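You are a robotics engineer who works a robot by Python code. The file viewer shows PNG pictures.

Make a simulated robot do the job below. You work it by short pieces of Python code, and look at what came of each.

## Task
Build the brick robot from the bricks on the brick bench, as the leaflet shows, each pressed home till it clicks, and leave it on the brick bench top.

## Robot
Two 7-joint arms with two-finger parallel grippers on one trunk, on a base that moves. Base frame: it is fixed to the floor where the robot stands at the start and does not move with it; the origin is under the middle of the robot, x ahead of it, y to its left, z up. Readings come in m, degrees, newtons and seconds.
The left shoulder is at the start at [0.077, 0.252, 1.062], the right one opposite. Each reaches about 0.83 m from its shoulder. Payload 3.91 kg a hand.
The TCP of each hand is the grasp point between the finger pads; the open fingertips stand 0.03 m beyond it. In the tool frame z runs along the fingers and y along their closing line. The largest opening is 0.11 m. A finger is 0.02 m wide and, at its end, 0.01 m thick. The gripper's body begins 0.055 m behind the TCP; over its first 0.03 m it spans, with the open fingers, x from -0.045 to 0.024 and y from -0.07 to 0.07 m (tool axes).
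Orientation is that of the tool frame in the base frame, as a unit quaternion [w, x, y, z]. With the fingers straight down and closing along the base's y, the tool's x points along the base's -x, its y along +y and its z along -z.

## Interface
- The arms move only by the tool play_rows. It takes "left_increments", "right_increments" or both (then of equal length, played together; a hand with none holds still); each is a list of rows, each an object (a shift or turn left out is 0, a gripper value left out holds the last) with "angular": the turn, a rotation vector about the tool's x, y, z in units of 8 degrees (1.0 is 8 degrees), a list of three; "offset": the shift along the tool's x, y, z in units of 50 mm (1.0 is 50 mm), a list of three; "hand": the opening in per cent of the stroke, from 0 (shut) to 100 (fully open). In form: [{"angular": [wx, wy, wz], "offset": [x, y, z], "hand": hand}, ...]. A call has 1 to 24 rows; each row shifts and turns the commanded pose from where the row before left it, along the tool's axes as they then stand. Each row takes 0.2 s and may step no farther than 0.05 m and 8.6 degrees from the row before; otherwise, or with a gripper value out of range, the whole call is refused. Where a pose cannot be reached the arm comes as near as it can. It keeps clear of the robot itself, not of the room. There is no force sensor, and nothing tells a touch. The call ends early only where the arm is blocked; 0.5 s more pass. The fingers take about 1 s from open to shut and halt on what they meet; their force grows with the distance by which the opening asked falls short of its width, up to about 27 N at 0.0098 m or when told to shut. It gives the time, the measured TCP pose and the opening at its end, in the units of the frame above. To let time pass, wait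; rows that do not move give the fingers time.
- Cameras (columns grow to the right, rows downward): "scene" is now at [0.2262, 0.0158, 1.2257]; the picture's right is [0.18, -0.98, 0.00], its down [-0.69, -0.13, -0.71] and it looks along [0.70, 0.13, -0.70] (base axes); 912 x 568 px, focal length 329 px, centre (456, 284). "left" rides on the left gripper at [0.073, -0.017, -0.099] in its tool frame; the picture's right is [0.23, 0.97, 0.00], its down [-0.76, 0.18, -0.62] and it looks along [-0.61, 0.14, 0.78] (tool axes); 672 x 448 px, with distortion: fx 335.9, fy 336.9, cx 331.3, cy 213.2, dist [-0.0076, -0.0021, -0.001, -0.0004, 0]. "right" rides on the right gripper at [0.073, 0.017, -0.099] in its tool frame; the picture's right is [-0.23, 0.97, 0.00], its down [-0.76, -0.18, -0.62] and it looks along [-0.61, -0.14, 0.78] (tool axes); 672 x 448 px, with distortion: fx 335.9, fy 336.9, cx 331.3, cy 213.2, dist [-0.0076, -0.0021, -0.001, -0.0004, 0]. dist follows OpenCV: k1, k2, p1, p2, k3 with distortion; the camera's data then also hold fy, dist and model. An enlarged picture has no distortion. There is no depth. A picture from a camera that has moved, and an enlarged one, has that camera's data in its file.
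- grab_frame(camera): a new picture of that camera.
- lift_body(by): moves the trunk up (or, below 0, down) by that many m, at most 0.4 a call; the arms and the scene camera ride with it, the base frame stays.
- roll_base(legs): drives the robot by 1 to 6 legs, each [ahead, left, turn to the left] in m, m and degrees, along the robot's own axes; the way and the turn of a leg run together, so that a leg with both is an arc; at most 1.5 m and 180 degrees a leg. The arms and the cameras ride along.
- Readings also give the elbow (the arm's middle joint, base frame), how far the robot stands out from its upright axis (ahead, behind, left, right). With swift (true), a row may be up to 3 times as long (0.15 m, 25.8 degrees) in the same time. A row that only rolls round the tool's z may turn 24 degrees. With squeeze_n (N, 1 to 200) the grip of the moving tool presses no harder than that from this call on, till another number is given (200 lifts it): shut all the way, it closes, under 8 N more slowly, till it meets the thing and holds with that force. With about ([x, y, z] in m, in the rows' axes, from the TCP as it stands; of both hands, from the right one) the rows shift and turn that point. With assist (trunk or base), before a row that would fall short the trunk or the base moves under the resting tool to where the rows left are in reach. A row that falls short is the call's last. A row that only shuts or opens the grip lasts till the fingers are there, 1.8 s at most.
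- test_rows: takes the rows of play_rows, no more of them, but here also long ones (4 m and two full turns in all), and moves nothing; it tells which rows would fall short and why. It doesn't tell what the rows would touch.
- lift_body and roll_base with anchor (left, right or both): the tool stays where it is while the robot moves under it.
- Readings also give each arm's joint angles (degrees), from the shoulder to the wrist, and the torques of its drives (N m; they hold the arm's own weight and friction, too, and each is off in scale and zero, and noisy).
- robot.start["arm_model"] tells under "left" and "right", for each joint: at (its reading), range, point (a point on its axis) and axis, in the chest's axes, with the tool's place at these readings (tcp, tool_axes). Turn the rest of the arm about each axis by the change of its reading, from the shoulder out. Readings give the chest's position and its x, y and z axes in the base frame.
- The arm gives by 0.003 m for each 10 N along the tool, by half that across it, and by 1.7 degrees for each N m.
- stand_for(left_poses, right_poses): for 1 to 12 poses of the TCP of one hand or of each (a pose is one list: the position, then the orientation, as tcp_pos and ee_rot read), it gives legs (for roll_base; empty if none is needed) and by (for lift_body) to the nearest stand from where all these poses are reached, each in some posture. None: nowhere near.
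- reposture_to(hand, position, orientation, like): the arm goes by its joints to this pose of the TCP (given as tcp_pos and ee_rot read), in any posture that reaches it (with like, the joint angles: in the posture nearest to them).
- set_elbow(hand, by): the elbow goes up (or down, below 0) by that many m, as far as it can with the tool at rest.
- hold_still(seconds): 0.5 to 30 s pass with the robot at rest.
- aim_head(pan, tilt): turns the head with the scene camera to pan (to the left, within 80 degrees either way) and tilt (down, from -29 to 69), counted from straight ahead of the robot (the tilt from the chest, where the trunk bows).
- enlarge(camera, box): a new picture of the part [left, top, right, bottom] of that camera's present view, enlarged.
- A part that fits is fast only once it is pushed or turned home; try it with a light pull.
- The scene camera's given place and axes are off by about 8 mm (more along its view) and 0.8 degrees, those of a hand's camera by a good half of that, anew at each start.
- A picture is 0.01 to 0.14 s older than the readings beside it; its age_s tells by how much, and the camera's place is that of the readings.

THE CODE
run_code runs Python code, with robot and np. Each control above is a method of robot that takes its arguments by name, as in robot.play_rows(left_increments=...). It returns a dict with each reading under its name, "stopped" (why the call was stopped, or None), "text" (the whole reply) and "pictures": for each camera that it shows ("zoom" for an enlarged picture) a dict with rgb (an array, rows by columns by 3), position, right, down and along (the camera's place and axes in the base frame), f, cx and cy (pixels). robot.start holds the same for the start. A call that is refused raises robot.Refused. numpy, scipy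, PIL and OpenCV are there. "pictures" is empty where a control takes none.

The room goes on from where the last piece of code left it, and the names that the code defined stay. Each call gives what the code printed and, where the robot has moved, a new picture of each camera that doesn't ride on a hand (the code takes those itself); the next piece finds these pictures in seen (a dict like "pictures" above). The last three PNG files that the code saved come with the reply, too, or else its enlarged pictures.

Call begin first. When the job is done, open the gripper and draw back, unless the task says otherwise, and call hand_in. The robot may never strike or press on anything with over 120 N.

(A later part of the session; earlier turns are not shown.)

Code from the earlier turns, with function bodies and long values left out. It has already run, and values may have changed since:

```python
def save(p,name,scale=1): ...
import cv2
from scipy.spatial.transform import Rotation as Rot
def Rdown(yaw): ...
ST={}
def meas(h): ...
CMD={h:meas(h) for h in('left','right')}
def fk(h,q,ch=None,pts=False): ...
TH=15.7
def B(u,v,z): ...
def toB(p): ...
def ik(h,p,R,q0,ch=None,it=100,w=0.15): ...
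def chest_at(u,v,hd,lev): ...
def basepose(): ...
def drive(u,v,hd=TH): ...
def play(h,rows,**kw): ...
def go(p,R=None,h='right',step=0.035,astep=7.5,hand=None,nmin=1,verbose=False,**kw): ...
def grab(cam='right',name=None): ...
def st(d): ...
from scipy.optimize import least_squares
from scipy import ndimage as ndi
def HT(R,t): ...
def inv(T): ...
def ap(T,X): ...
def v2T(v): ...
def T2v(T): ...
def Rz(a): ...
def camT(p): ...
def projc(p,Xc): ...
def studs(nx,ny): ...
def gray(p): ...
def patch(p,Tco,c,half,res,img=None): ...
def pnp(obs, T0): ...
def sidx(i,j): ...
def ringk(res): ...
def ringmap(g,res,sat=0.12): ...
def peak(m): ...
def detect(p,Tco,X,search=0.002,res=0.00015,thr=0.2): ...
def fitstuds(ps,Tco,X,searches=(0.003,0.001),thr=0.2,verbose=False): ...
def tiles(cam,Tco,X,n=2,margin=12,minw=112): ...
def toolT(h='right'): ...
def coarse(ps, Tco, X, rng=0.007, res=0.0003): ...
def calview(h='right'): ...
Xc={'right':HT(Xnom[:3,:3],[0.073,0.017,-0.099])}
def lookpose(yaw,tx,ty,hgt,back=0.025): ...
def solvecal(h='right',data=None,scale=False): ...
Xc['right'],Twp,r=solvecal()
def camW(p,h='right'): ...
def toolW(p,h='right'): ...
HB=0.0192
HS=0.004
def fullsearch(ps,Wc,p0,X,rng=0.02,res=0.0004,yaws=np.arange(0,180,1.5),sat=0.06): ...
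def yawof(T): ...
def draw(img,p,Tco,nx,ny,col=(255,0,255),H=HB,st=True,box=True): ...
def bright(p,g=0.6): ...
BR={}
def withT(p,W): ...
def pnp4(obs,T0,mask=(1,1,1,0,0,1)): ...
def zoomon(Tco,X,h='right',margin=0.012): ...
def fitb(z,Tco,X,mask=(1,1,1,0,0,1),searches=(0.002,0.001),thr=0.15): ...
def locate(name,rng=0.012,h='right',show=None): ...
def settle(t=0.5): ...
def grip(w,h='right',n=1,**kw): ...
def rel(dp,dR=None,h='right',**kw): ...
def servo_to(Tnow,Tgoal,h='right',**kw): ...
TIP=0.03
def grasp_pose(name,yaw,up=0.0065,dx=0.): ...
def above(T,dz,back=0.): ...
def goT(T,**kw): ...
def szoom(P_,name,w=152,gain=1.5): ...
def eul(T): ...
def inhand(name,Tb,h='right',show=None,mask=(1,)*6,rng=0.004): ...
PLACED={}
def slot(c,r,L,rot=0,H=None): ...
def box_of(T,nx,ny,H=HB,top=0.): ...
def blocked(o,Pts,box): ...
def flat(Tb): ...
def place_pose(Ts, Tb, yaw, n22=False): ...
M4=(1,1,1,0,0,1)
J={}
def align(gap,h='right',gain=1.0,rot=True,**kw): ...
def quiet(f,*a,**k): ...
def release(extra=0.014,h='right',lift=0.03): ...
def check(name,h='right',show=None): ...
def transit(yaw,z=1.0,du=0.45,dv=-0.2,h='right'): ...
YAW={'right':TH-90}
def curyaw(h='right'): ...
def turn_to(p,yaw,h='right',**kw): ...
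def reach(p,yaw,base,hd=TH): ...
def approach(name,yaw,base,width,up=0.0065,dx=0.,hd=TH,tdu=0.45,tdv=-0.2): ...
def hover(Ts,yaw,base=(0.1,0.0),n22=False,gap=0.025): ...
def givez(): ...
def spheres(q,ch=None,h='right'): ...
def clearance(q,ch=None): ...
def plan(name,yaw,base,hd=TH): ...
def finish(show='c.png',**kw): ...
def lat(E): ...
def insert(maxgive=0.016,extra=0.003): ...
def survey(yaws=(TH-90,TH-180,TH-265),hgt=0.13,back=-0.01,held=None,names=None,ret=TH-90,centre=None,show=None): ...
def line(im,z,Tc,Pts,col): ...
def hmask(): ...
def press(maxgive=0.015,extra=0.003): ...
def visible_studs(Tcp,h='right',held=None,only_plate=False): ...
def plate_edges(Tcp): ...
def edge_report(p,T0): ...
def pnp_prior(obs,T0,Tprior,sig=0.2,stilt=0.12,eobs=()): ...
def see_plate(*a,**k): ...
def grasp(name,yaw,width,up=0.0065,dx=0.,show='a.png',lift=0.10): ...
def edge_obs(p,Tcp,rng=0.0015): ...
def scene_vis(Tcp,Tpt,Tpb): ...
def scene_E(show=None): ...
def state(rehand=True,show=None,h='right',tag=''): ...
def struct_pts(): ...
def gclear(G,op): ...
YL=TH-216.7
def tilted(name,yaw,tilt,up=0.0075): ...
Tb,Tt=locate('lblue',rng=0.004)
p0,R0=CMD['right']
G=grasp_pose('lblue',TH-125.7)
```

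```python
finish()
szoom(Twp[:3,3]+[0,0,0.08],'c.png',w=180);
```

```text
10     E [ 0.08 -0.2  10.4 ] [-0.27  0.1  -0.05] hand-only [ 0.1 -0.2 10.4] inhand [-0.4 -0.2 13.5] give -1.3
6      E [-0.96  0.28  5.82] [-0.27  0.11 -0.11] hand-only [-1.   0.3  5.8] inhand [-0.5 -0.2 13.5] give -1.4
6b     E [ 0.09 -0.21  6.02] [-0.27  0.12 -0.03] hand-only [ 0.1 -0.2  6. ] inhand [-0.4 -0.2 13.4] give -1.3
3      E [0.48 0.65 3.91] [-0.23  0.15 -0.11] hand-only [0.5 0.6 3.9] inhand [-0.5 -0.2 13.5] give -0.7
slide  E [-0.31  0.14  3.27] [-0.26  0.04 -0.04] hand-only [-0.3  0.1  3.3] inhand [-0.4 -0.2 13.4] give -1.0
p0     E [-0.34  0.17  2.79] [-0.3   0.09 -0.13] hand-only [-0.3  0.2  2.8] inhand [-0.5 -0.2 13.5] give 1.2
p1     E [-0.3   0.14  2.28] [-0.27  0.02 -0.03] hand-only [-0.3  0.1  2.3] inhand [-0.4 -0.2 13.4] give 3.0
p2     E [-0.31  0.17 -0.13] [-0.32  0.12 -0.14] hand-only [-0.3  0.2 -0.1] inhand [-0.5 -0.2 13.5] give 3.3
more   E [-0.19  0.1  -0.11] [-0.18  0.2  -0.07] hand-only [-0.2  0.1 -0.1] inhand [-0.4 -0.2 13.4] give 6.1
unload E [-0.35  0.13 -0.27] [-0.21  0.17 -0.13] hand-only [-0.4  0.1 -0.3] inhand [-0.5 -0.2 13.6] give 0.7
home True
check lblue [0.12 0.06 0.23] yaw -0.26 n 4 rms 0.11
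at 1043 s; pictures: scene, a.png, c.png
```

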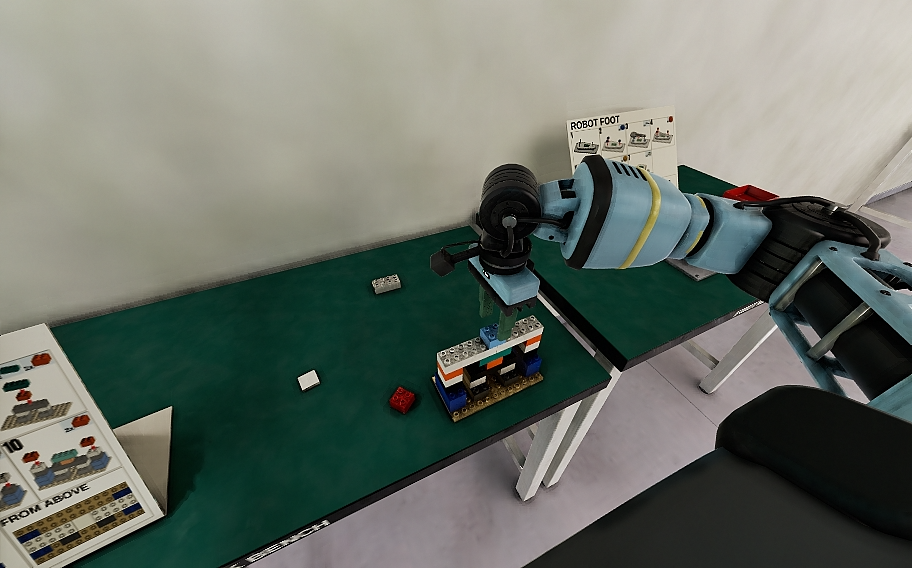

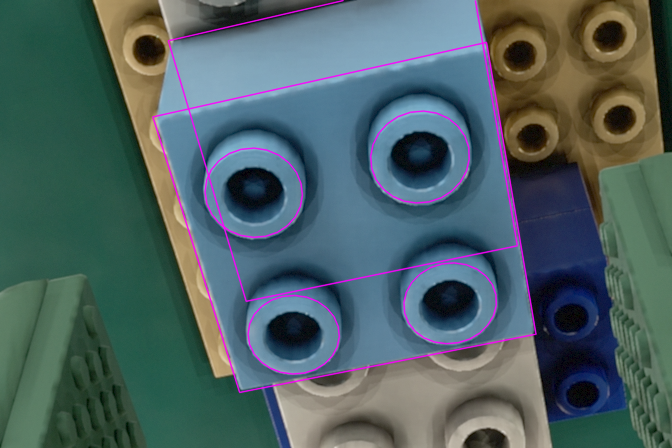

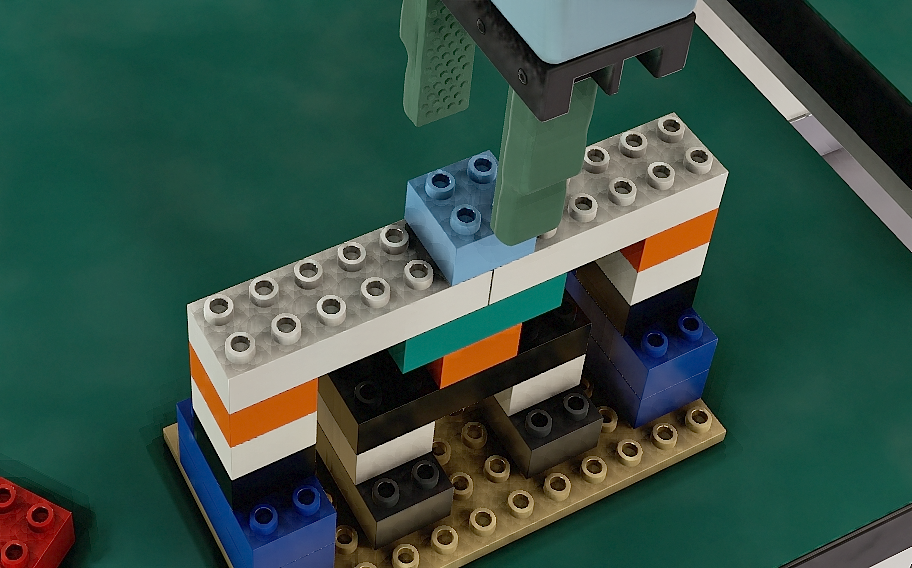

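```python
TW=0.0159;TT=0.0064
def tile_obs(p,Tco,rng,H=None):
    H=TT if H is None else H
    o=inv(Tco)[:3,3];a=p['rgb'].astype(np.float32);Hh,W=a.shape[:2];out=[];t=np.arange(-rng-0.0004,rng+0.00041,0.00004)
    for ax in(0,1):
        for sg in(-1,1):
            n=np.zeros(3);n[ax]=sg;tg=np.zeros(3);tg[1-ax]=1
            facing=sg*o[ax]>TW+0.01
            for zz,nm in [(-HS,'t')]+([(-HS-H,'b')] if facing else []):
                for s_ in np.linspace(-0.0135,0.0135,14):
                    c=n*TW+tg*s_+[0,0,zz]
                    Q=c+t[None,:,None]*n+np.linspace(-0.0009,0.0009,7)[:,None,None]*tg
                    uv=projc(p,ap(Tco,Q)).astype(np.float32)
                    if uv.min()<1 or uv[...,0].max()>W-2 or uv[...,1].max()>Hh-2: continue
                    pr=cv2.remap(a,uv[...,0],uv[...,1],cv2.INTER_LINEAR).mean(0)
                    g=np.linalg.norm(ndi.gaussian_filter1d(pr,2.5,axis=0,order=1),axis=1);i=g[10:-10].argmax()+10
                    if g[i]<1.0 or g[i]<g[i-1] or g[i]<g[i+1]: continue
                    d=t[i]+0.00004*0.5*(g[i-1]-g[i+1])/(g[i-1]-2*g[i]+g[i+1]-1e-9)
                    u0=projc(p,ap(Tco,c+d*n));u1=projc(p,ap(Tco,c+d*n+tg*0.001));e=(u1-u0)/np.linalg.norm(u1-u0)
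                    out.append((c,u0,np.array([-e[1],e[0]]),'xy'[ax]+'%+d'%sg+nm,d))
    return out
def fit_tile(p,Tco,mask=M4,rngs=(0.003,0.0012,0.0006),verbose=True,skip=()):
    idx=np.flatnonzero(mask)
    for r_ in rngs:
        eo=[e for e in tile_obs(p,Tco,r_) if not(r_>0.0015 and e[3][-1]=='t' and any(f==e[3][:-1]+'b' for f in ['x+1b','x-1b','y+1b','y-1b'] if (1 if f[1]=='+' else -1)*inv(Tco)['xy'.index(f[0]),3]>TW+0.01)) and e[3][-1] not in skip]
        C=np.array([e[0] for e in eo]);U0=np.array([e[1] for e in eo]);N=np.array([e[2] for e in eo])
        def full(x): v=np.zeros(6);v[idx]=x;return v
        f=lambda x:((projc(p,ap(Tco@v2T(full(x)),C))-U0)*N).sum(1)/p['f']*1000
        s_=least_squares(f,np.zeros(len(idx)),loss='soft_l1',f_scale=0.5,x_scale=np.array([1e-3]*3+[1e-2]*3)[idx]);Tco=Tco@v2T(full(s_.x))
    if verbose:
        eo=tile_obs(p,Tco,0.0008);print({nm:(len([e for e in eo if e[3]==nm]),round(1000*float(np.median([e[4] for e in eo if e[3]==nm])),2)) for nm in sorted({e[3] for e in eo})})
    return Tco
def locate_tile(show=None,mask=M4,rngs=(0.003,0.0012,0.0006)):
    T=BR['tile'];z=zoomon(inv(toolT()@Xc['right'])@T,studs(2,2)-[0,0,0.007],margin=0.016);Wc=camW(z)
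    Tco=fit_tile(z,inv(Wc)@T,mask,rngs);W=Wc@Tco
    print('tile d',((W[:3,3]-T[:3,3])*1000).round(1),'top z %.4f yaw %.2f'%(W[2,3]-HS,yawof(W)-TH))
    BR['tile']=HT(Rz(yawof(W)),W[:3,3])
    if show: im=bright(z,0.8);draw(im,z,Tco,2,2,H=TT,st=False);save(im,show)
    return Xc['right']@Tco,toolW(z)
YT=TH-78.8
approach('tile',YT,(0.15,0.15),0.032,up=0.001)
Tb,Tt=locate_tile('a.png')
servo_to(Tt,above(grasp_pose('tile',YT,0.001),0.02),step=0.015);settle()
Tb,Tt=locate_tile('b.png');print(Tb[:3,3]*1000)
```

```text
ik [ 100.   15.  -97.   71. -100.   76.  -43.] err 0.0000 margin 38 elbow [ 0.53 -0.16  1.08]
ik [117.  18. -97.  79. -86.  85. -40.] err 0.0000 margin 30 elbow [ 0.54 -0.18  1.18]
base [0.15   0.1509] 16.1
{'x+1t': (14, 0.04), 'x-1t': (14, 0.05), 'y+1b': (14, -0.07), 'y+1t': (14, 0.02), 'y-1t': (14, -0.05)}
tile d [ 0.7 -1.5 -0.5] top z 0.7859 yaw 11.31
{'x+1t': (14, 0.03), 'x-1t': (14, 0.03), 'y+1b': (14, -0.11), 'y+1t': (14, 0.05), 'y-1t': (14, -0.04)}
tile d [-0.9  0.9  0.1] top z 0.7860 yaw 11.21
[-0.0288  0.0122 39.8074]
at 1051 s; pictures: scene, a.png, b.png
```

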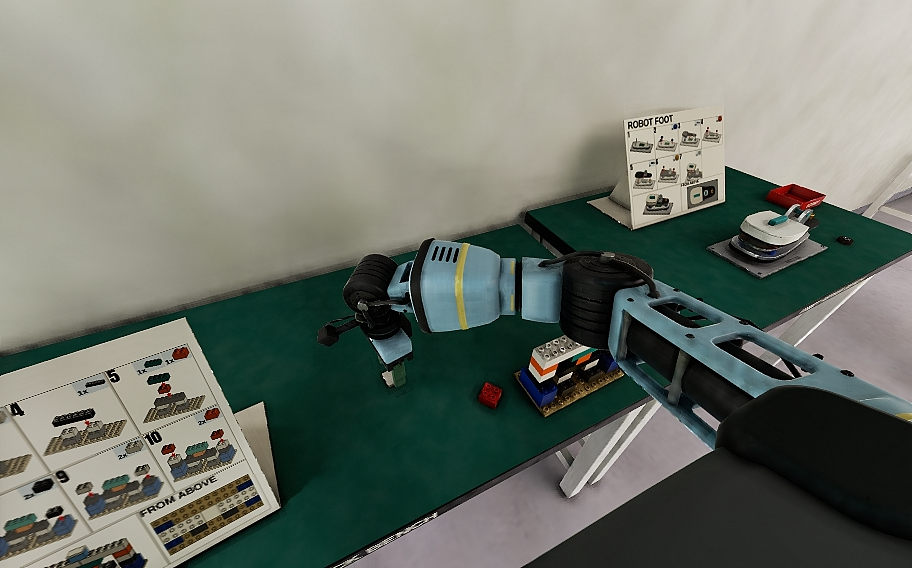

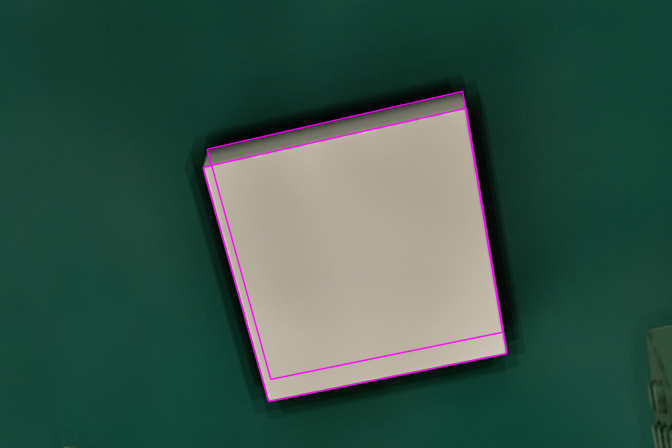

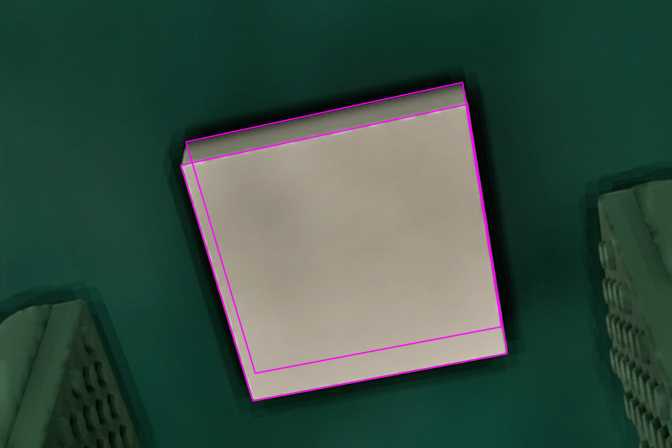

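```python
servo_to(Tt,grasp_pose('tile',YT,0.003),step=0.008);settle()
for i in range(5):
    Tb,Tt=quiet(locate_tile);G=grasp_pose('tile',YT,0.001);d=G[:3,3]-Tt[:3,3];print((d*1000).round(2),Tb[:3,3]*1000)
    if np.abs(d[:2]).max()<0.0007 and abs(d[2])<0.00055: break
    rel(d*0.75);settle()
grip(0.036);grip(0.);settle();print(ST['right_opening'],ST['right_tcp_pos'])
def fit_tile_hand(Tb,show=None,mask=M4,verbose=False,rngs=(0.0012,0.0006)):
    Tco=inv(Xc['right'])@Tb;z=zoomon(Tco,studs(2,2)-[0,0,0.007],margin=0.012)
    Tco=fit_tile(z,Tco,mask,rngs,verbose)
    if show: im=bright(z,0.8);draw(im,z,Tco,2,2,H=TT,st=False);save(im,show)
    return Xc['right']@Tco
rel([0,0,0.02],step=0.007);settle()
Tb=fit_tile_hand(flat(Tb),'a.png',verbose=True,rngs=(0.003,0.0012,0.0006));print(Tb[:3,3]*1000,eul(Tb),ST['right_opening'])
T6=fit_tile_hand(Tb,mask=(1,)*6,verbose=True);print(T6[:3,3]*1000,eul(T6))
szoom(meas('right')[0]-[0,0,0.02],'c.png');
```

```text
[ 0.35 -0.91 -1.18] [-0.9668 -0.0621 21.7815]
[ 0.51  0.17 -1.2 ] [-0.0898  0.5468 21.7995]
[-0.44  0.25 -0.16] [ 0.4163 -0.2785 20.7636]
0.031 [0.6662, 0.2647, 0.8106]
{'x+1t': (14, 0.08), 'x-1t': (14, -0.08), 'y+1b': (14, 0.13), 'y+1t': (14, -0.11), 'y-1t': (14, 0.0)}
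[-0.1486 -0.0206 20.6617] [-180.        0.       89.3021] 0.031
{'x+1t': (14, 0.01), 'x-1t': (13, 0.01), 'y+1b': (14, -0.01), 'y+1t': (14, 0.0), 'y-1t': (14, -0.01)}
[ 0.6902  0.1954 18.8699] [-178.3154    2.2241   88.125 ]
at 1058 s; pictures: scene, a.png, c.png
```

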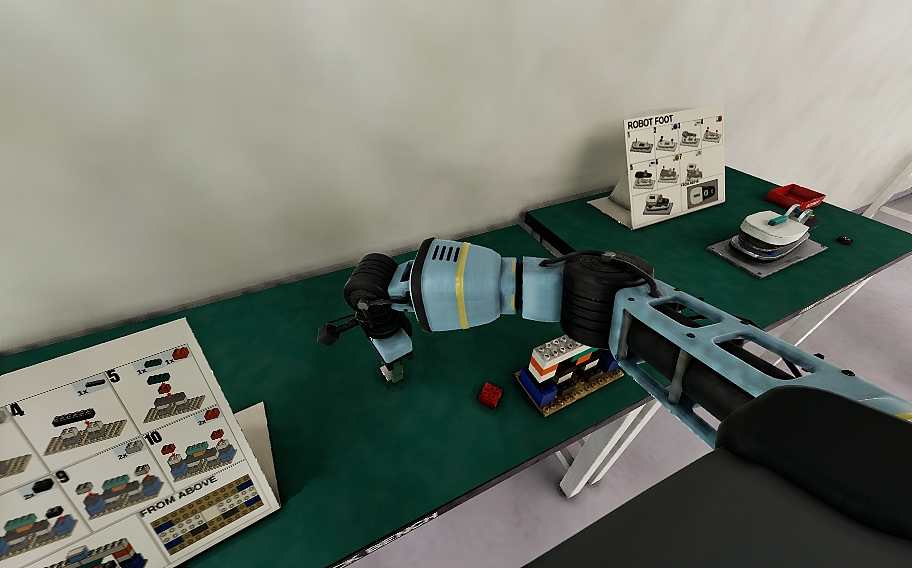

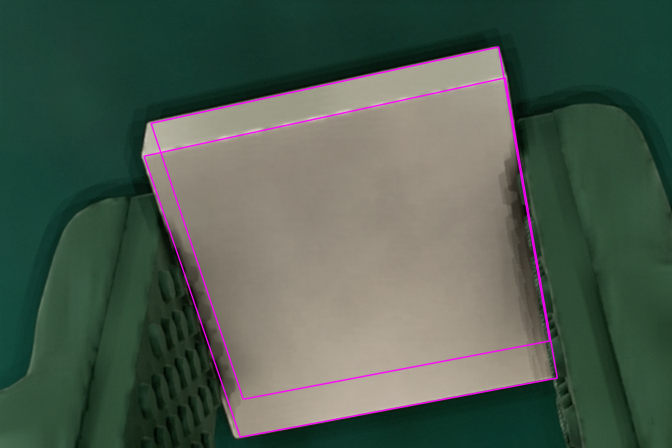

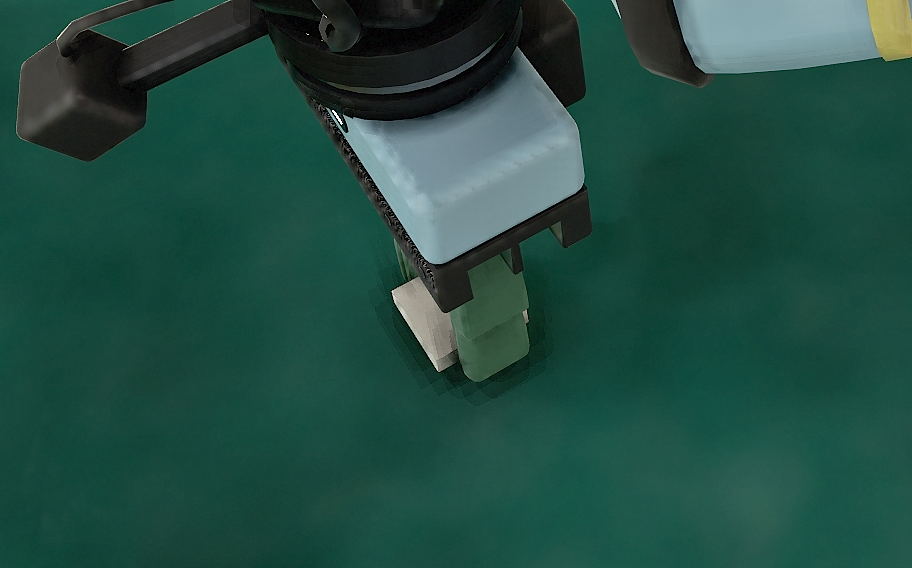

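```python
Tco=inv(Xc['right'])@T6;z=zoomon(Tco,studs(2,2)-[0,0,0.007],margin=0.012)
for T,nm in((Tb,'4'),(T6,'6')):
    eo=tile_obs(z,inv(Xc['right'])@T,0.0008)
    for e_ in sorted({e[3] for e in eo}): print(nm,e_,np.round([e[4]*1000 for e in eo if e[3]==e_],2))
im=cv2.resize(bright(z,0.8),None,fx=2,fy=2,interpolation=cv2.INTER_CUBIC);z2=dict(z);z2.update(f=z['f']*2,cx=z['cx']*2,cy=z['cy']*2)
save(im,'a.png')
draw(im,z2,Tco,2,2,H=TT,st=False);save(im,'b.png')
```

```text
4 x+1t [-0.53 -0.53  0.59  0.69  0.66  0.76  0.47  0.45  0.27  0.3  -0.25 -0.14  0.07  0.11]
4 x-1t [ 0.59  0.55 -0.07 -0.24 -0.06 -0.28 -0.13 -0.31 -0.11 -0.27  0.13  0.22  0.25  0.25]
4 y+1b [0.16 0.15 0.15 0.14 0.14 0.13 0.13 0.12 0.12 0.12 0.11 0.11 0.1  0.1 ]
4 y+1t [-0.08 -0.08 -0.09 -0.1  -0.1  -0.1  -0.11 -0.12 -0.12 -0.11 -0.1  -0.13 -0.12 -0.11]
4 y-1t [ 0.06  0.05  0.04  0.02  0.02  0.   -0.   -0.01 -0.02 -0.02 -0.03 -0.04 -0.05 -0.04]
6 x+1t [ 0.24  0.19 -0.01  0.12  0.14 -0.06  0.04  0.07 -0.07  0.   -0.5  -0.36 -0.1  -0.01]
6 x-1t [ 0.75  0.67  0.07  0.18 -0.08 -0.02 -0.24 -0.14 -0.3  -0.03  0.03  0.   -0.05]
6 y+1b [ 0.07  0.06  0.04  0.03  0.02  0.01 -0.   -0.01 -0.03 -0.04 -0.05 -0.06 -0.08 -0.09]
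6 y+1t [ 0.06  0.06  0.04  0.03  0.02  0.02  0.   -0.01 -0.01 -0.01  0.   -0.04 -0.03 -0.03]
6 y-1t [ 0.16  0.13  0.1   0.07  0.05  0.02 -0.   -0.03 -0.05 -0.08 -0.1  -0.13 -0.15 -0.16]
at 1058 s; pictures: a.png, b.png
```

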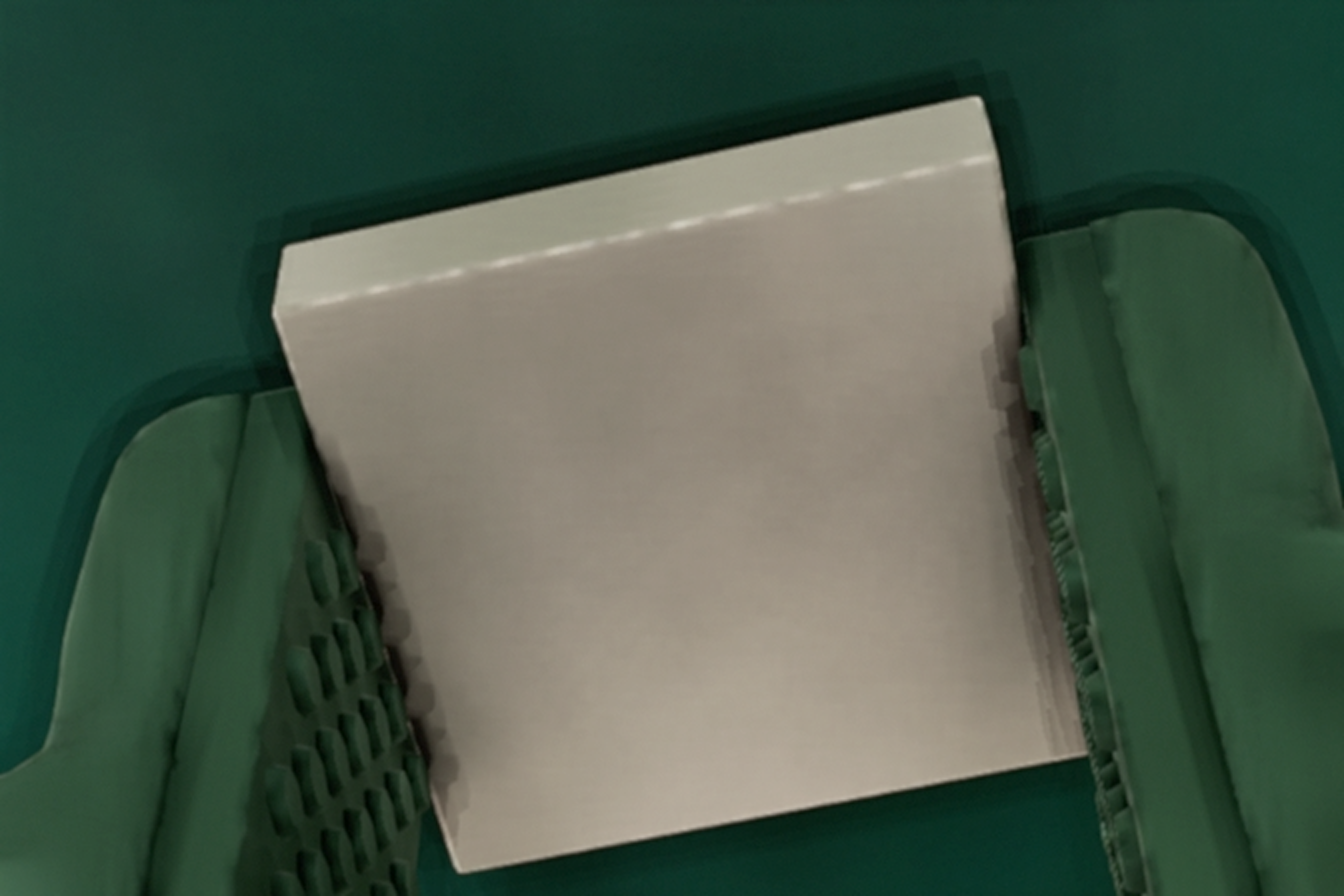

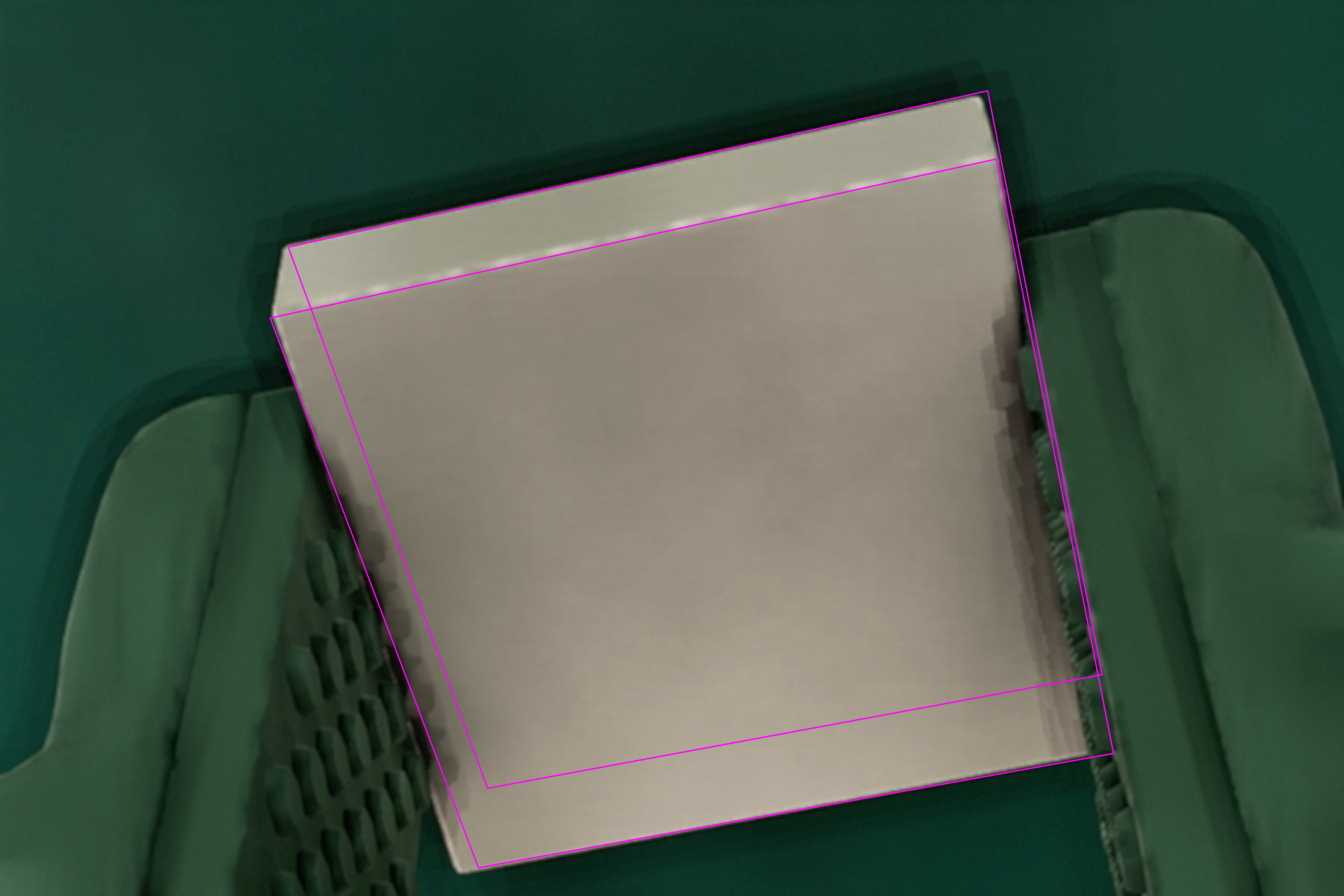

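```python
def tile_obs_hand(p,Tb,rng):
    Tco=inv(Xc['right'])@Tb;a=p['rgb'].astype(np.float32);Hh,W=a.shape[:2];out=[];t=np.arange(-rng-0.0004,rng+0.00041,0.00004)
    ex=np.round(Tb[:3,:3].T@[1,0,0]);ey=np.round(Tb[:3,:3].T@[0,1,0]);ez=np.array([0,0,1.]);L=[]
    for s_ in np.linspace(-0.0125,0.0125,9):
        L+=[(ex*TW+ey*s_-ez*(HS+TT),ex,ey,'nb'),(-ex*TW+ey*s_-ez*HS,-ex,ey,'ft')]
    for s_ in np.linspace(0.0115,0.0148,7): L+=[(ey*TW+ex*s_-ez*HS,ey,ex,'R'),(-ey*TW+ex*s_-ez*HS,-ey,ex,'L')]
    for s_ in np.linspace(0.0122,0.0148,5): L+=[(-ey*TW-ex*s_-ez*HS,-ey,ex,'Lf')]
    for c,n,tg,nm in L:
        Q=c+t[None,:,None]*n+np.linspace(-0.0003,0.0003,5)[:,None,None]*tg
        uv=projc(p,ap(Tco,Q)).astype(np.float32)
        if uv.min()<1 or uv[...,0].max()>W-2 or uv[...,1].max()>Hh-2: continue
        pr=cv2.remap(a,uv[...,0],uv[...,1],cv2.INTER_LINEAR).mean(0)
        g=np.abs(ndi.gaussian_filter1d(pr[:,0],2.5,order=1));i=g[10:-10].argmax()+10
        if g[i]<1.0 or g[i]<g[i-1] or g[i]<g[i+1]: continue
        d=t[i]+0.00004*0.5*(g[i-1]-g[i+1])/(g[i-1]-2*g[i]+g[i+1]-1e-9)
        u0=projc(p,ap(Tco,c+d*n));u1=projc(p,ap(Tco,c+d*n+tg*0.001));e=(u1-u0)/np.linalg.norm(u1-u0)
        out.append((c,u0,np.array([-e[1],e[0]]),nm,d))
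    return out
def fit_tile_hand(Tb,show=None,mask=M4,verbose=False,rngs=(0.0012,0.0006)):
    Xi=inv(Xc['right']);z=zoomon(Xi@Tb,studs(2,2)-[0,0,0.007],margin=0.012);idx=np.flatnonzero(mask)
    for r_ in rngs:
        eo=tile_obs_hand(z,Tb,r_)
        if len(eo)<20: print('few tile edges',len(eo));return Tb
        C=np.array([e[0] for e in eo]);U0=np.array([e[1] for e in eo]);N=np.array([e[2] for e in eo])
        def full(x): v=np.zeros(6);v[idx]=x;return v
        f=lambda x:((projc(z,ap(Xi@Tb@v2T(full(x)),C))-U0)*N).sum(1)/z['f']*1000
        s_=least_squares(f,np.zeros(len(idx)),loss='soft_l1',f_scale=0.5,x_scale=np.array([1e-3]*3+[1e-2]*3)[idx]);Tb=Tb@v2T(full(s_.x))
    if verbose:
        eo=tile_obs_hand(z,Tb,0.0006)
        for e_ in sorted({e[3] for e in eo}): print('  ',e_,np.round([e[4]*1000 for e in eo if e[3]==e_],2))
    if show: im=bright(z,0.8);draw(im,z,Xi@Tb,2,2,H=TT,st=False);save(im,show)
    return Tb
T4=fit_tile_hand(Tb,'a.png',verbose=True);print(T4[:3,3]*1000,eul(T4))
T6=fit_tile_hand(T4,'b.png',mask=(1,)*6,verbose=True);print(T6[:3,3]*1000,eul(T6))
```

```text
L [ 0.01  0.01  0.   -0.    0.02  0.02  0.02]
   Lf [0.06 0.05 0.05 0.04 0.04]
   R [0.02 0.   0.02 0.06 0.05 0.04 0.07]
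   ft [ 0.08  0.03 -0.02 -0.07 -0.12 -0.17 -0.22 -0.26 -0.31]
   nb [-0.18 -0.15 -0.12 -0.09 -0.06 -0.03  0.    0.03  0.06]
[ 0.5101 -0.1478 19.5952] [180.       0.      89.9766]
   L [-0.02 -0.01 -0.01 -0.    0.01  0.01  0.01]
   Lf [ 0.01  0.02  0.   -0.01 -0.01]
   R [-0.   -0.01 -0.01  0.    0.01  0.    0.  ]
   ft [ 0.   -0.01  0.   -0.01 -0.01 -0.    0.    0.01  0.02]
   nb [-0.01 -0.01 -0.   -0.    0.    0.    0.    0.01  0.01]
[ 0.3285 -0.024  19.8048] [-179.5006   -1.5118   90.1461]
at 1058 s; pictures: a.png, b.png
```

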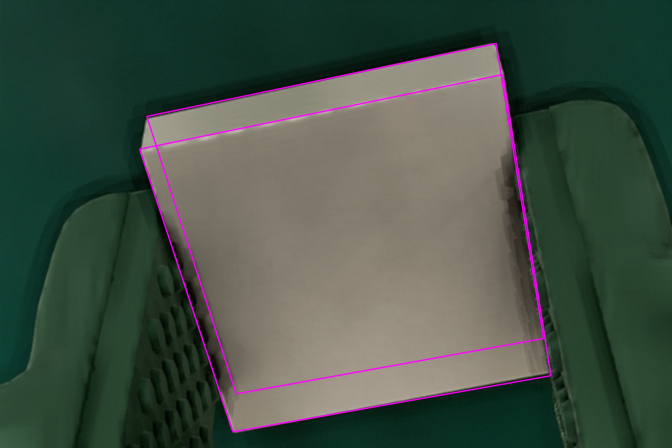

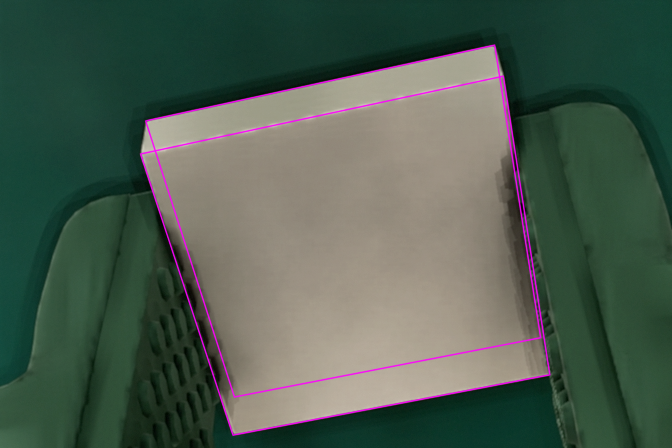

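```python
rel([0,0,0.1]);settle()
T6=fit_tile_hand(T6,mask=(1,)*6);print(T6[:3,3]*1000,eul(T6))
_fth=fit_tile_hand
def fit_tile_hand(Tb,*a,**k): return Tb
J.clear();J.update(name='tile',Tb=T6)
Ttile=HT(np.eye(3),[0,0,7*HB+TT])
transit(YT,z=1.02)
hover(Ttile,TH-90,n22=True,gap=0.02)
T7=_fth(T6,'a.png',mask=(1,)*6,verbose=True);print(T7[:3,3]*1000,eul(T7))
szoom(Twp[:3,3]+[0,0,0.12],'c.png');
```

```text
[ 0.3289 -0.0113 19.7912] [-179.429    -1.5548   90.1696]
base [ 0.1046 -0.0017] 16.0
plate n 22 / 22 edges 0 rms 0.40 d [-0.7 -0.3  0.7] [ -0.04   0.03 -71.8 ]
high   E [ 0.23 -1.43 38.96] [-0.14  0.03 -0.15] hand-only [ 0.2 -1.4 39. ] inhand [ 0.3 -0.  19.8] give -1.0
hover  E [ 0.12  0.07 19.3 ] [ 0.32 -0.16 -0.15] hand-only [ 0.1  0.1 19.3] inhand [ 0.3 -0.  19.8] give -1.7
   L [-0.03 -0.02  0.    0.01  0.01  0.    0.01]
   Lf [ 0.01 -0.01 -0.   -0.    0.  ]
   R [-0.03 -0.01 -0.02  0.02  0.02  0.01  0.01]
   ft [-0.01 -0.01  0.01 -0.02 -0.01  0.01  0.01 -0.    0.02]
   nb [-0.02 -0.01  0.    0.    0.    0.01  0.01  0.01 -0.  ]
[ 0.3663 -0.0032 19.7451] [-179.4219   -1.5776   90.1499]
at 1068 s; pictures: scene, b.png, a.png, c.png
```

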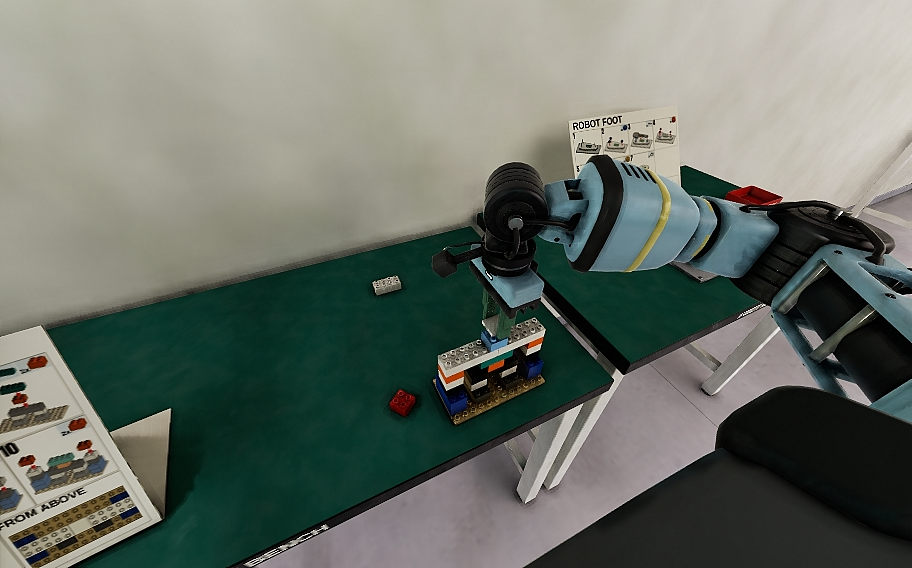

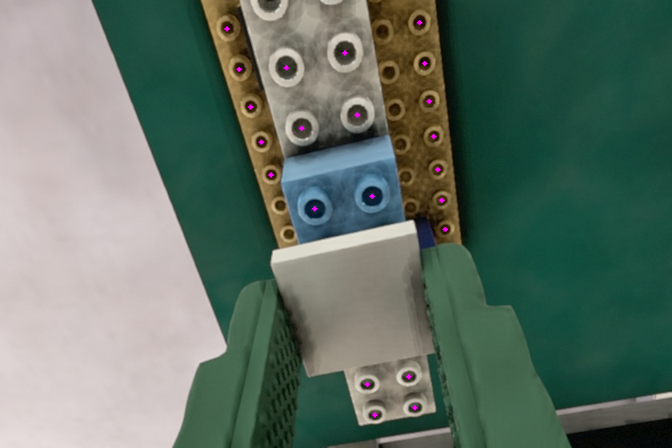

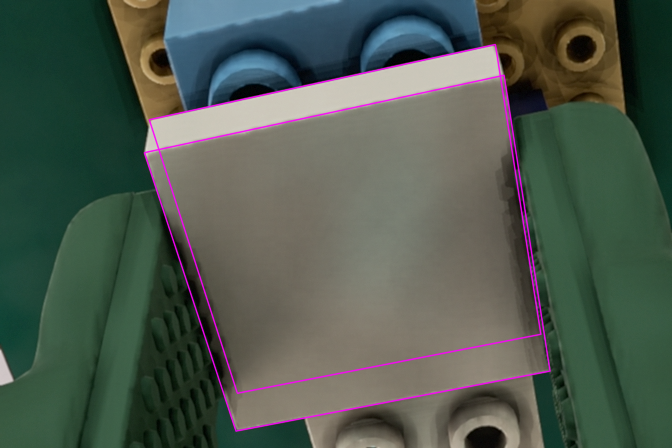

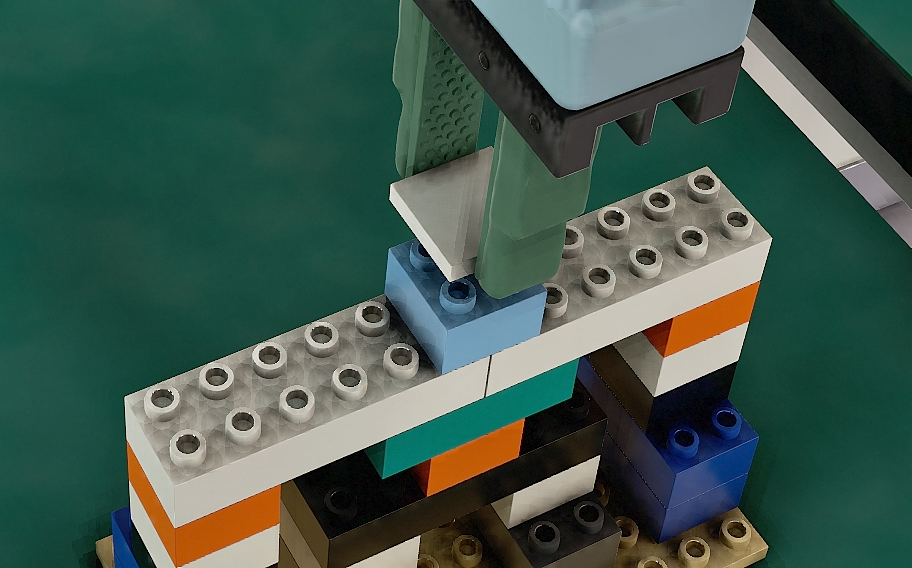

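```python
def fit_tile_hand(Tb,*a,**k): return _fth(Tb,mask=(1,)*6)
ok=insert(maxgive=0.010);print(ok,eul(J['Tb']))
_fth(J['Tb'],'a.png',mask=(1,)*6,verbose=True)
szoom(Twp[:3,3]+[0,0,0.12],'c.png');
```

```text
10     E [0.15 0.47 9.29] [-0.16  0.07  0.4 ] hand-only [0.1 0.5 9.3] inhand [ 0.3 -0.  19.8] give -2.5
6      E [0.08 0.47 6.38] [-0.03  0.02  0.39] hand-only [0.1 0.5 6.4] inhand [ 0.4 -0.  19.7] give -2.1
3      E [0.03 0.75 4.1 ] [ 1.   -0.54  0.72] hand-only [0.  0.8 4.1] inhand [ 0.7 -0.  18.9] give -2.2
slide  E [-0.4  -0.5   3.42] [ 0.12 -0.12  0.46] hand-only [-0.4 -0.5  3.4] inhand [ 0.4 -0.  19.6] give -1.8
slide  E [-0.28 -0.42  3.3 ] [ 0.7  -0.42  0.52] hand-only [-0.3 -0.4  3.3] inhand [ 0.6 -0.  19.1] give -1.8
p0     E [-0.37 -0.16  3.51] [ 1.34 -1.02  0.66] hand-only [-0.4 -0.2  3.5] inhand [ 0.8 -0.  18.6] give 0.3
p1     E [-0.23  0.04  3.39] [ 1.96 -1.27  0.9 ] hand-only [-0.2  0.   3.4] inhand [ 1.  -0.  18.1] give 2.2
p2     E [-0.23  0.17  2.1 ] [ 2.57 -1.43  1.05] hand-only [-0.2  0.2  2.1] inhand [ 1.2 -0.  17.7] give 3.0
p3     E [-0.2   0.16  1.92] [ 2.61 -1.38  1.04] hand-only [-0.2  0.2  1.9] inhand [ 1.2 -0.  17.7] give 5.3
p4     E [-0.42  0.38  1.76] [ 3.35 -1.84  1.09] hand-only [-0.4  0.4  1.8] inhand [ 1.3  0.  17.1] give 7.1
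unload E [-0.38  0.19  1.4 ] [ 2.97 -1.57  0.98] hand-only [-0.4  0.2  1.4] inhand [ 1.2  0.  17.5] give 0.7
False [-176.3605   -0.1538   89.3648]
   L [ 0.04  0.02  0.   -0.01 -0.03]
   Lf [-0.04 -0.02 -0.01  0.02  0.02]
   R [-0.02  0.16 -0.04 -0.02 -0.01  0.    0.01]
   ft [ 0.05  0.02  0.02  0.03 -0.01 -0.02 -0.01 -0.03 -0.03]
   nb [ 0.04  0.03  0.02  0.01  0.   -0.01 -0.02 -0.02 -0.03]
at 1078 s; pictures: scene, a.png, c.png
```

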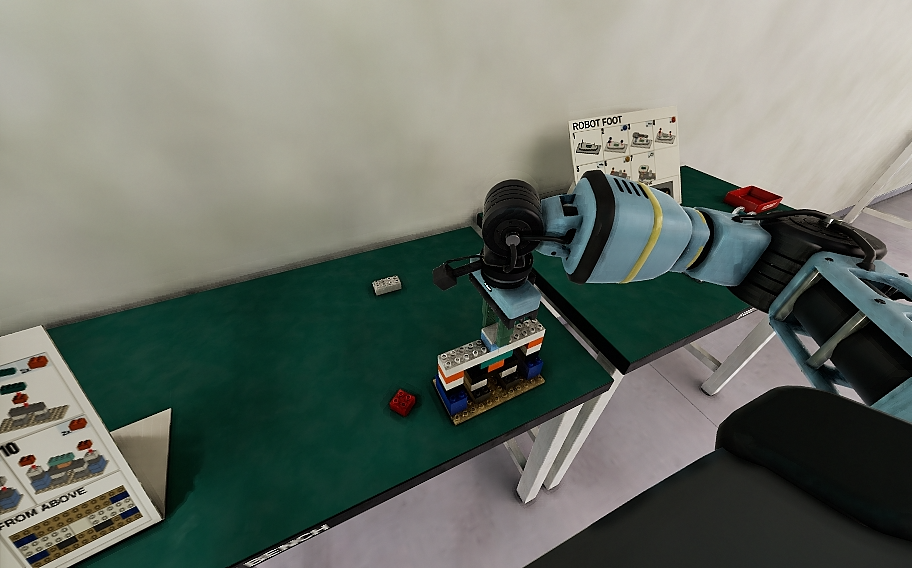

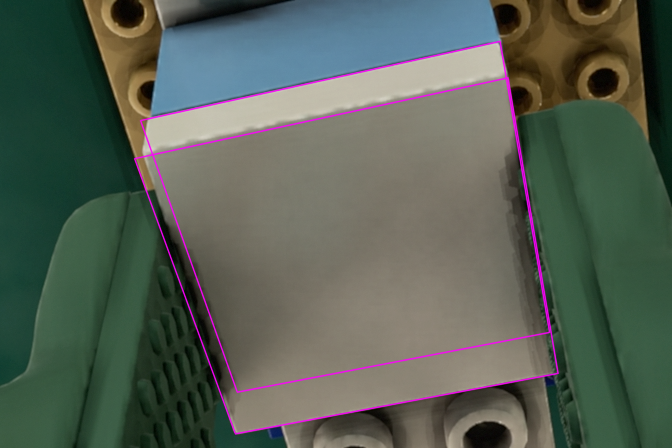

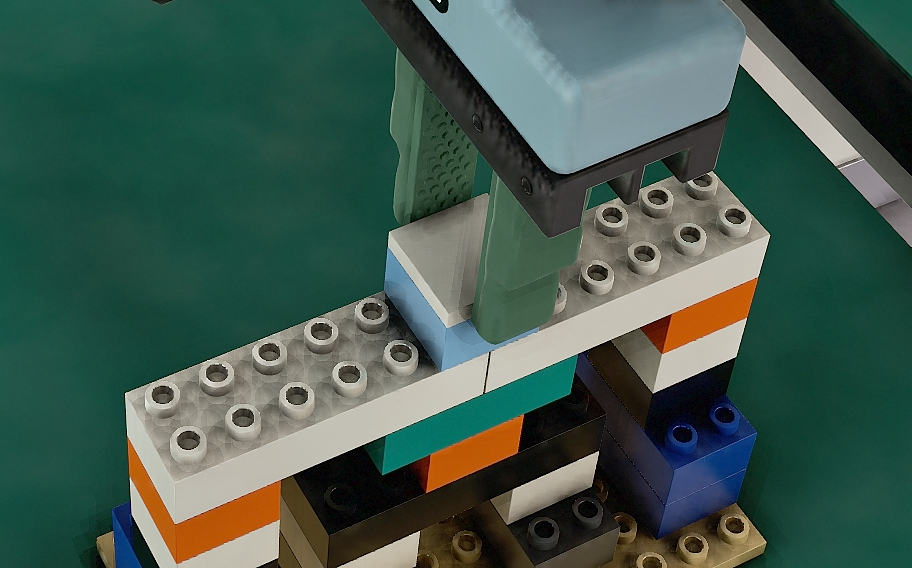

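```python
release(lift=0.035)
Tp=see_plate(first=True,verbose=True)
Tco=inv(Xc['right'])@Tp@J['Ts'];z=zoomon(Tco,studs(2,2)-[0,0,0.007],margin=0.016)
im=bright(z,0.8);save(im,'a.png');draw(im,z,Tco,2,2,H=TT,st=False);save(im,'b.png')
eo=tile_obs(z,Tco,0.0006)
for e_ in sorted({e[3] for e in eo}): print('  ',e_,np.round([e[4]*1000 for e in eo if e[3]==e_],2))
szoom(Twp[:3,3]+[0,0,0.12],'c.png');
```

```text
plate n 30 / 30 edges 0 rms 0.32 d [0.7 0.8 0.1] [ -0.03  -0.08 -71.79]
   x+1t [-0.09 -0.09 -0.11 -0.13 -0.13 -0.15 -0.14 -0.16 -0.17 -0.16 -0.2  -0.19 -0.22 -0.2 ]
   x-1t [-0.02 -0.01 -0.01 -0.01 -0.01  0.02  0.    0.    0.01  0.04  0.02  0.01  0.02  0.06]
   y+1b [-0.33 -0.33 -0.33 -0.33 -0.33 -0.32 -0.32 -0.32 -0.32 -0.32 -0.32 -0.32 -0.31 -0.31]
   y+1t [-0.38 -0.29 -0.35 -0.39 -0.34 -0.38 -0.33 -0.35 -0.38 -0.35 -0.35 -0.34 -0.3  -0.37]
   y-1t [ 0.01 -0.03 -0.02 -0.02  0.   -0.01 -0.01  0.   -0.01  0.01  0.02  0.01 -0.    0.01]
at 1081 s; pictures: scene, a.png, b.png, c.png
```

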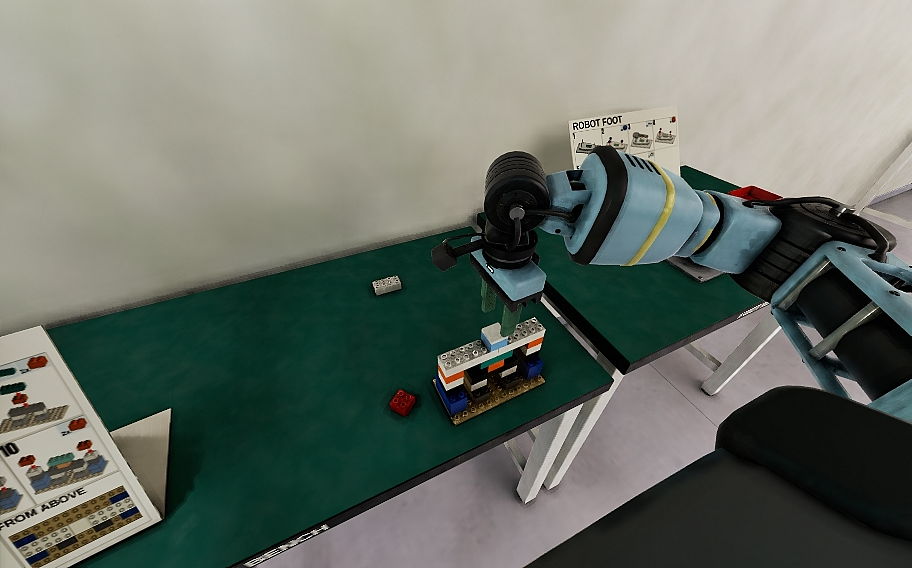

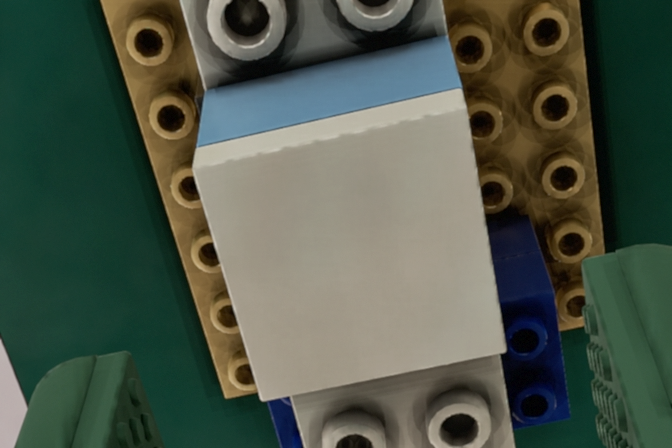

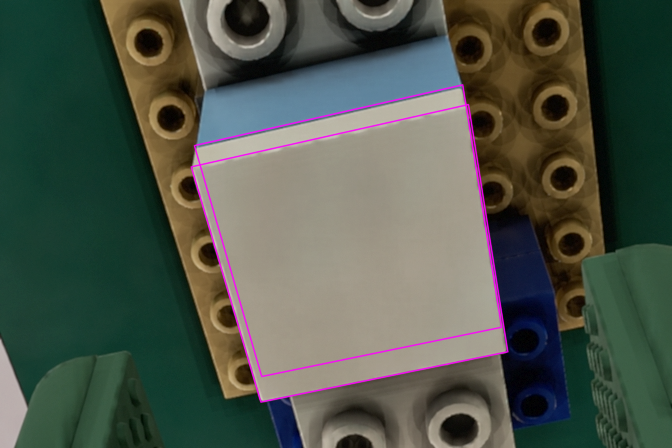

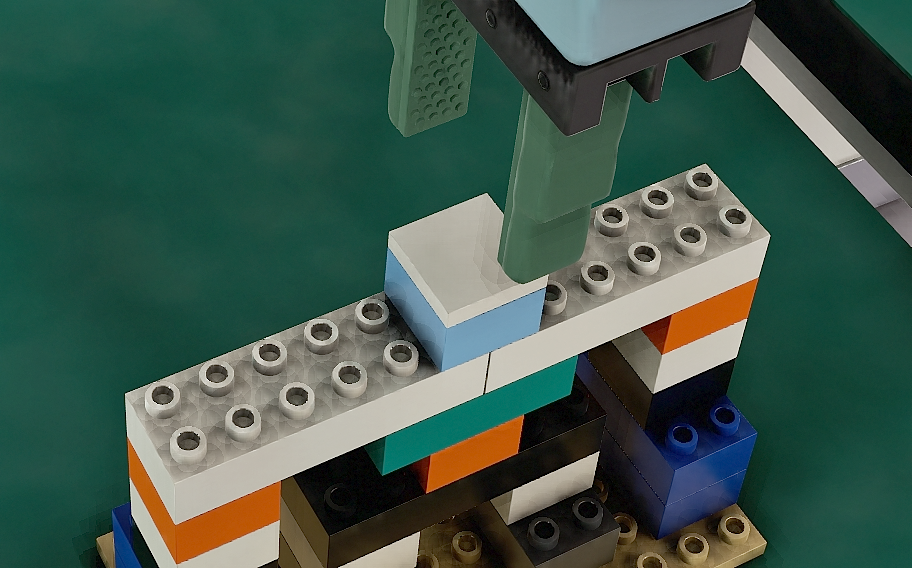

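```python
grip(0.0);settle()
Gt=HT(Rdown(yawof(Twp)),ap(Twp,[0,0,7*HB+TT-HS+TIP]))
def toolnow(): return Twp@inv(see_plate())
servo_to(toolnow(),above(Gt,0.006),step=0.01);settle()
servo_to(toolnow(),above(Gt,0.002));settle()
for i in range(5):
    Tt=toolnow();print('tip gap %.2f'%((Tt[2,3]-Gt[2,3])*1000),'xy',((Tt[:2,3]-Gt[:2,3])*1000).round(1),'give %.1f'%((Tt[2,3]-CMD['right'][0][2])*1000),ST['right_joint torques'][:3])
    if i<4: rel([0,0,-0.003]);settle()
szoom(Twp[:3,3]+[0,0,0.12],'c.png')
rel([0,0,0.010],step=0.004);rel([0,0,0.015],step=0.01);settle()
```

```text
tip gap 1.84 xy [-0.  -0.4] give -0.3 [14.65, 0.63, 7.96]
tip gap 0.28 xy [-0.1 -0.4] give 1.1 [13.56, 0.56, 7.03]
tip gap 0.23 xy [-0.  -0.3] give 4.1 [10.99, 0.2, 5.38]
tip gap 0.16 xy [-0.  -0.3] give 7.0 [9.46, 0.08, 4.21]
tip gap 0.01 xy [-0.1 -0.3] give 9.9 [7.19, -0.28, 2.75]
at 1092 s; pictures: scene, c.png
```

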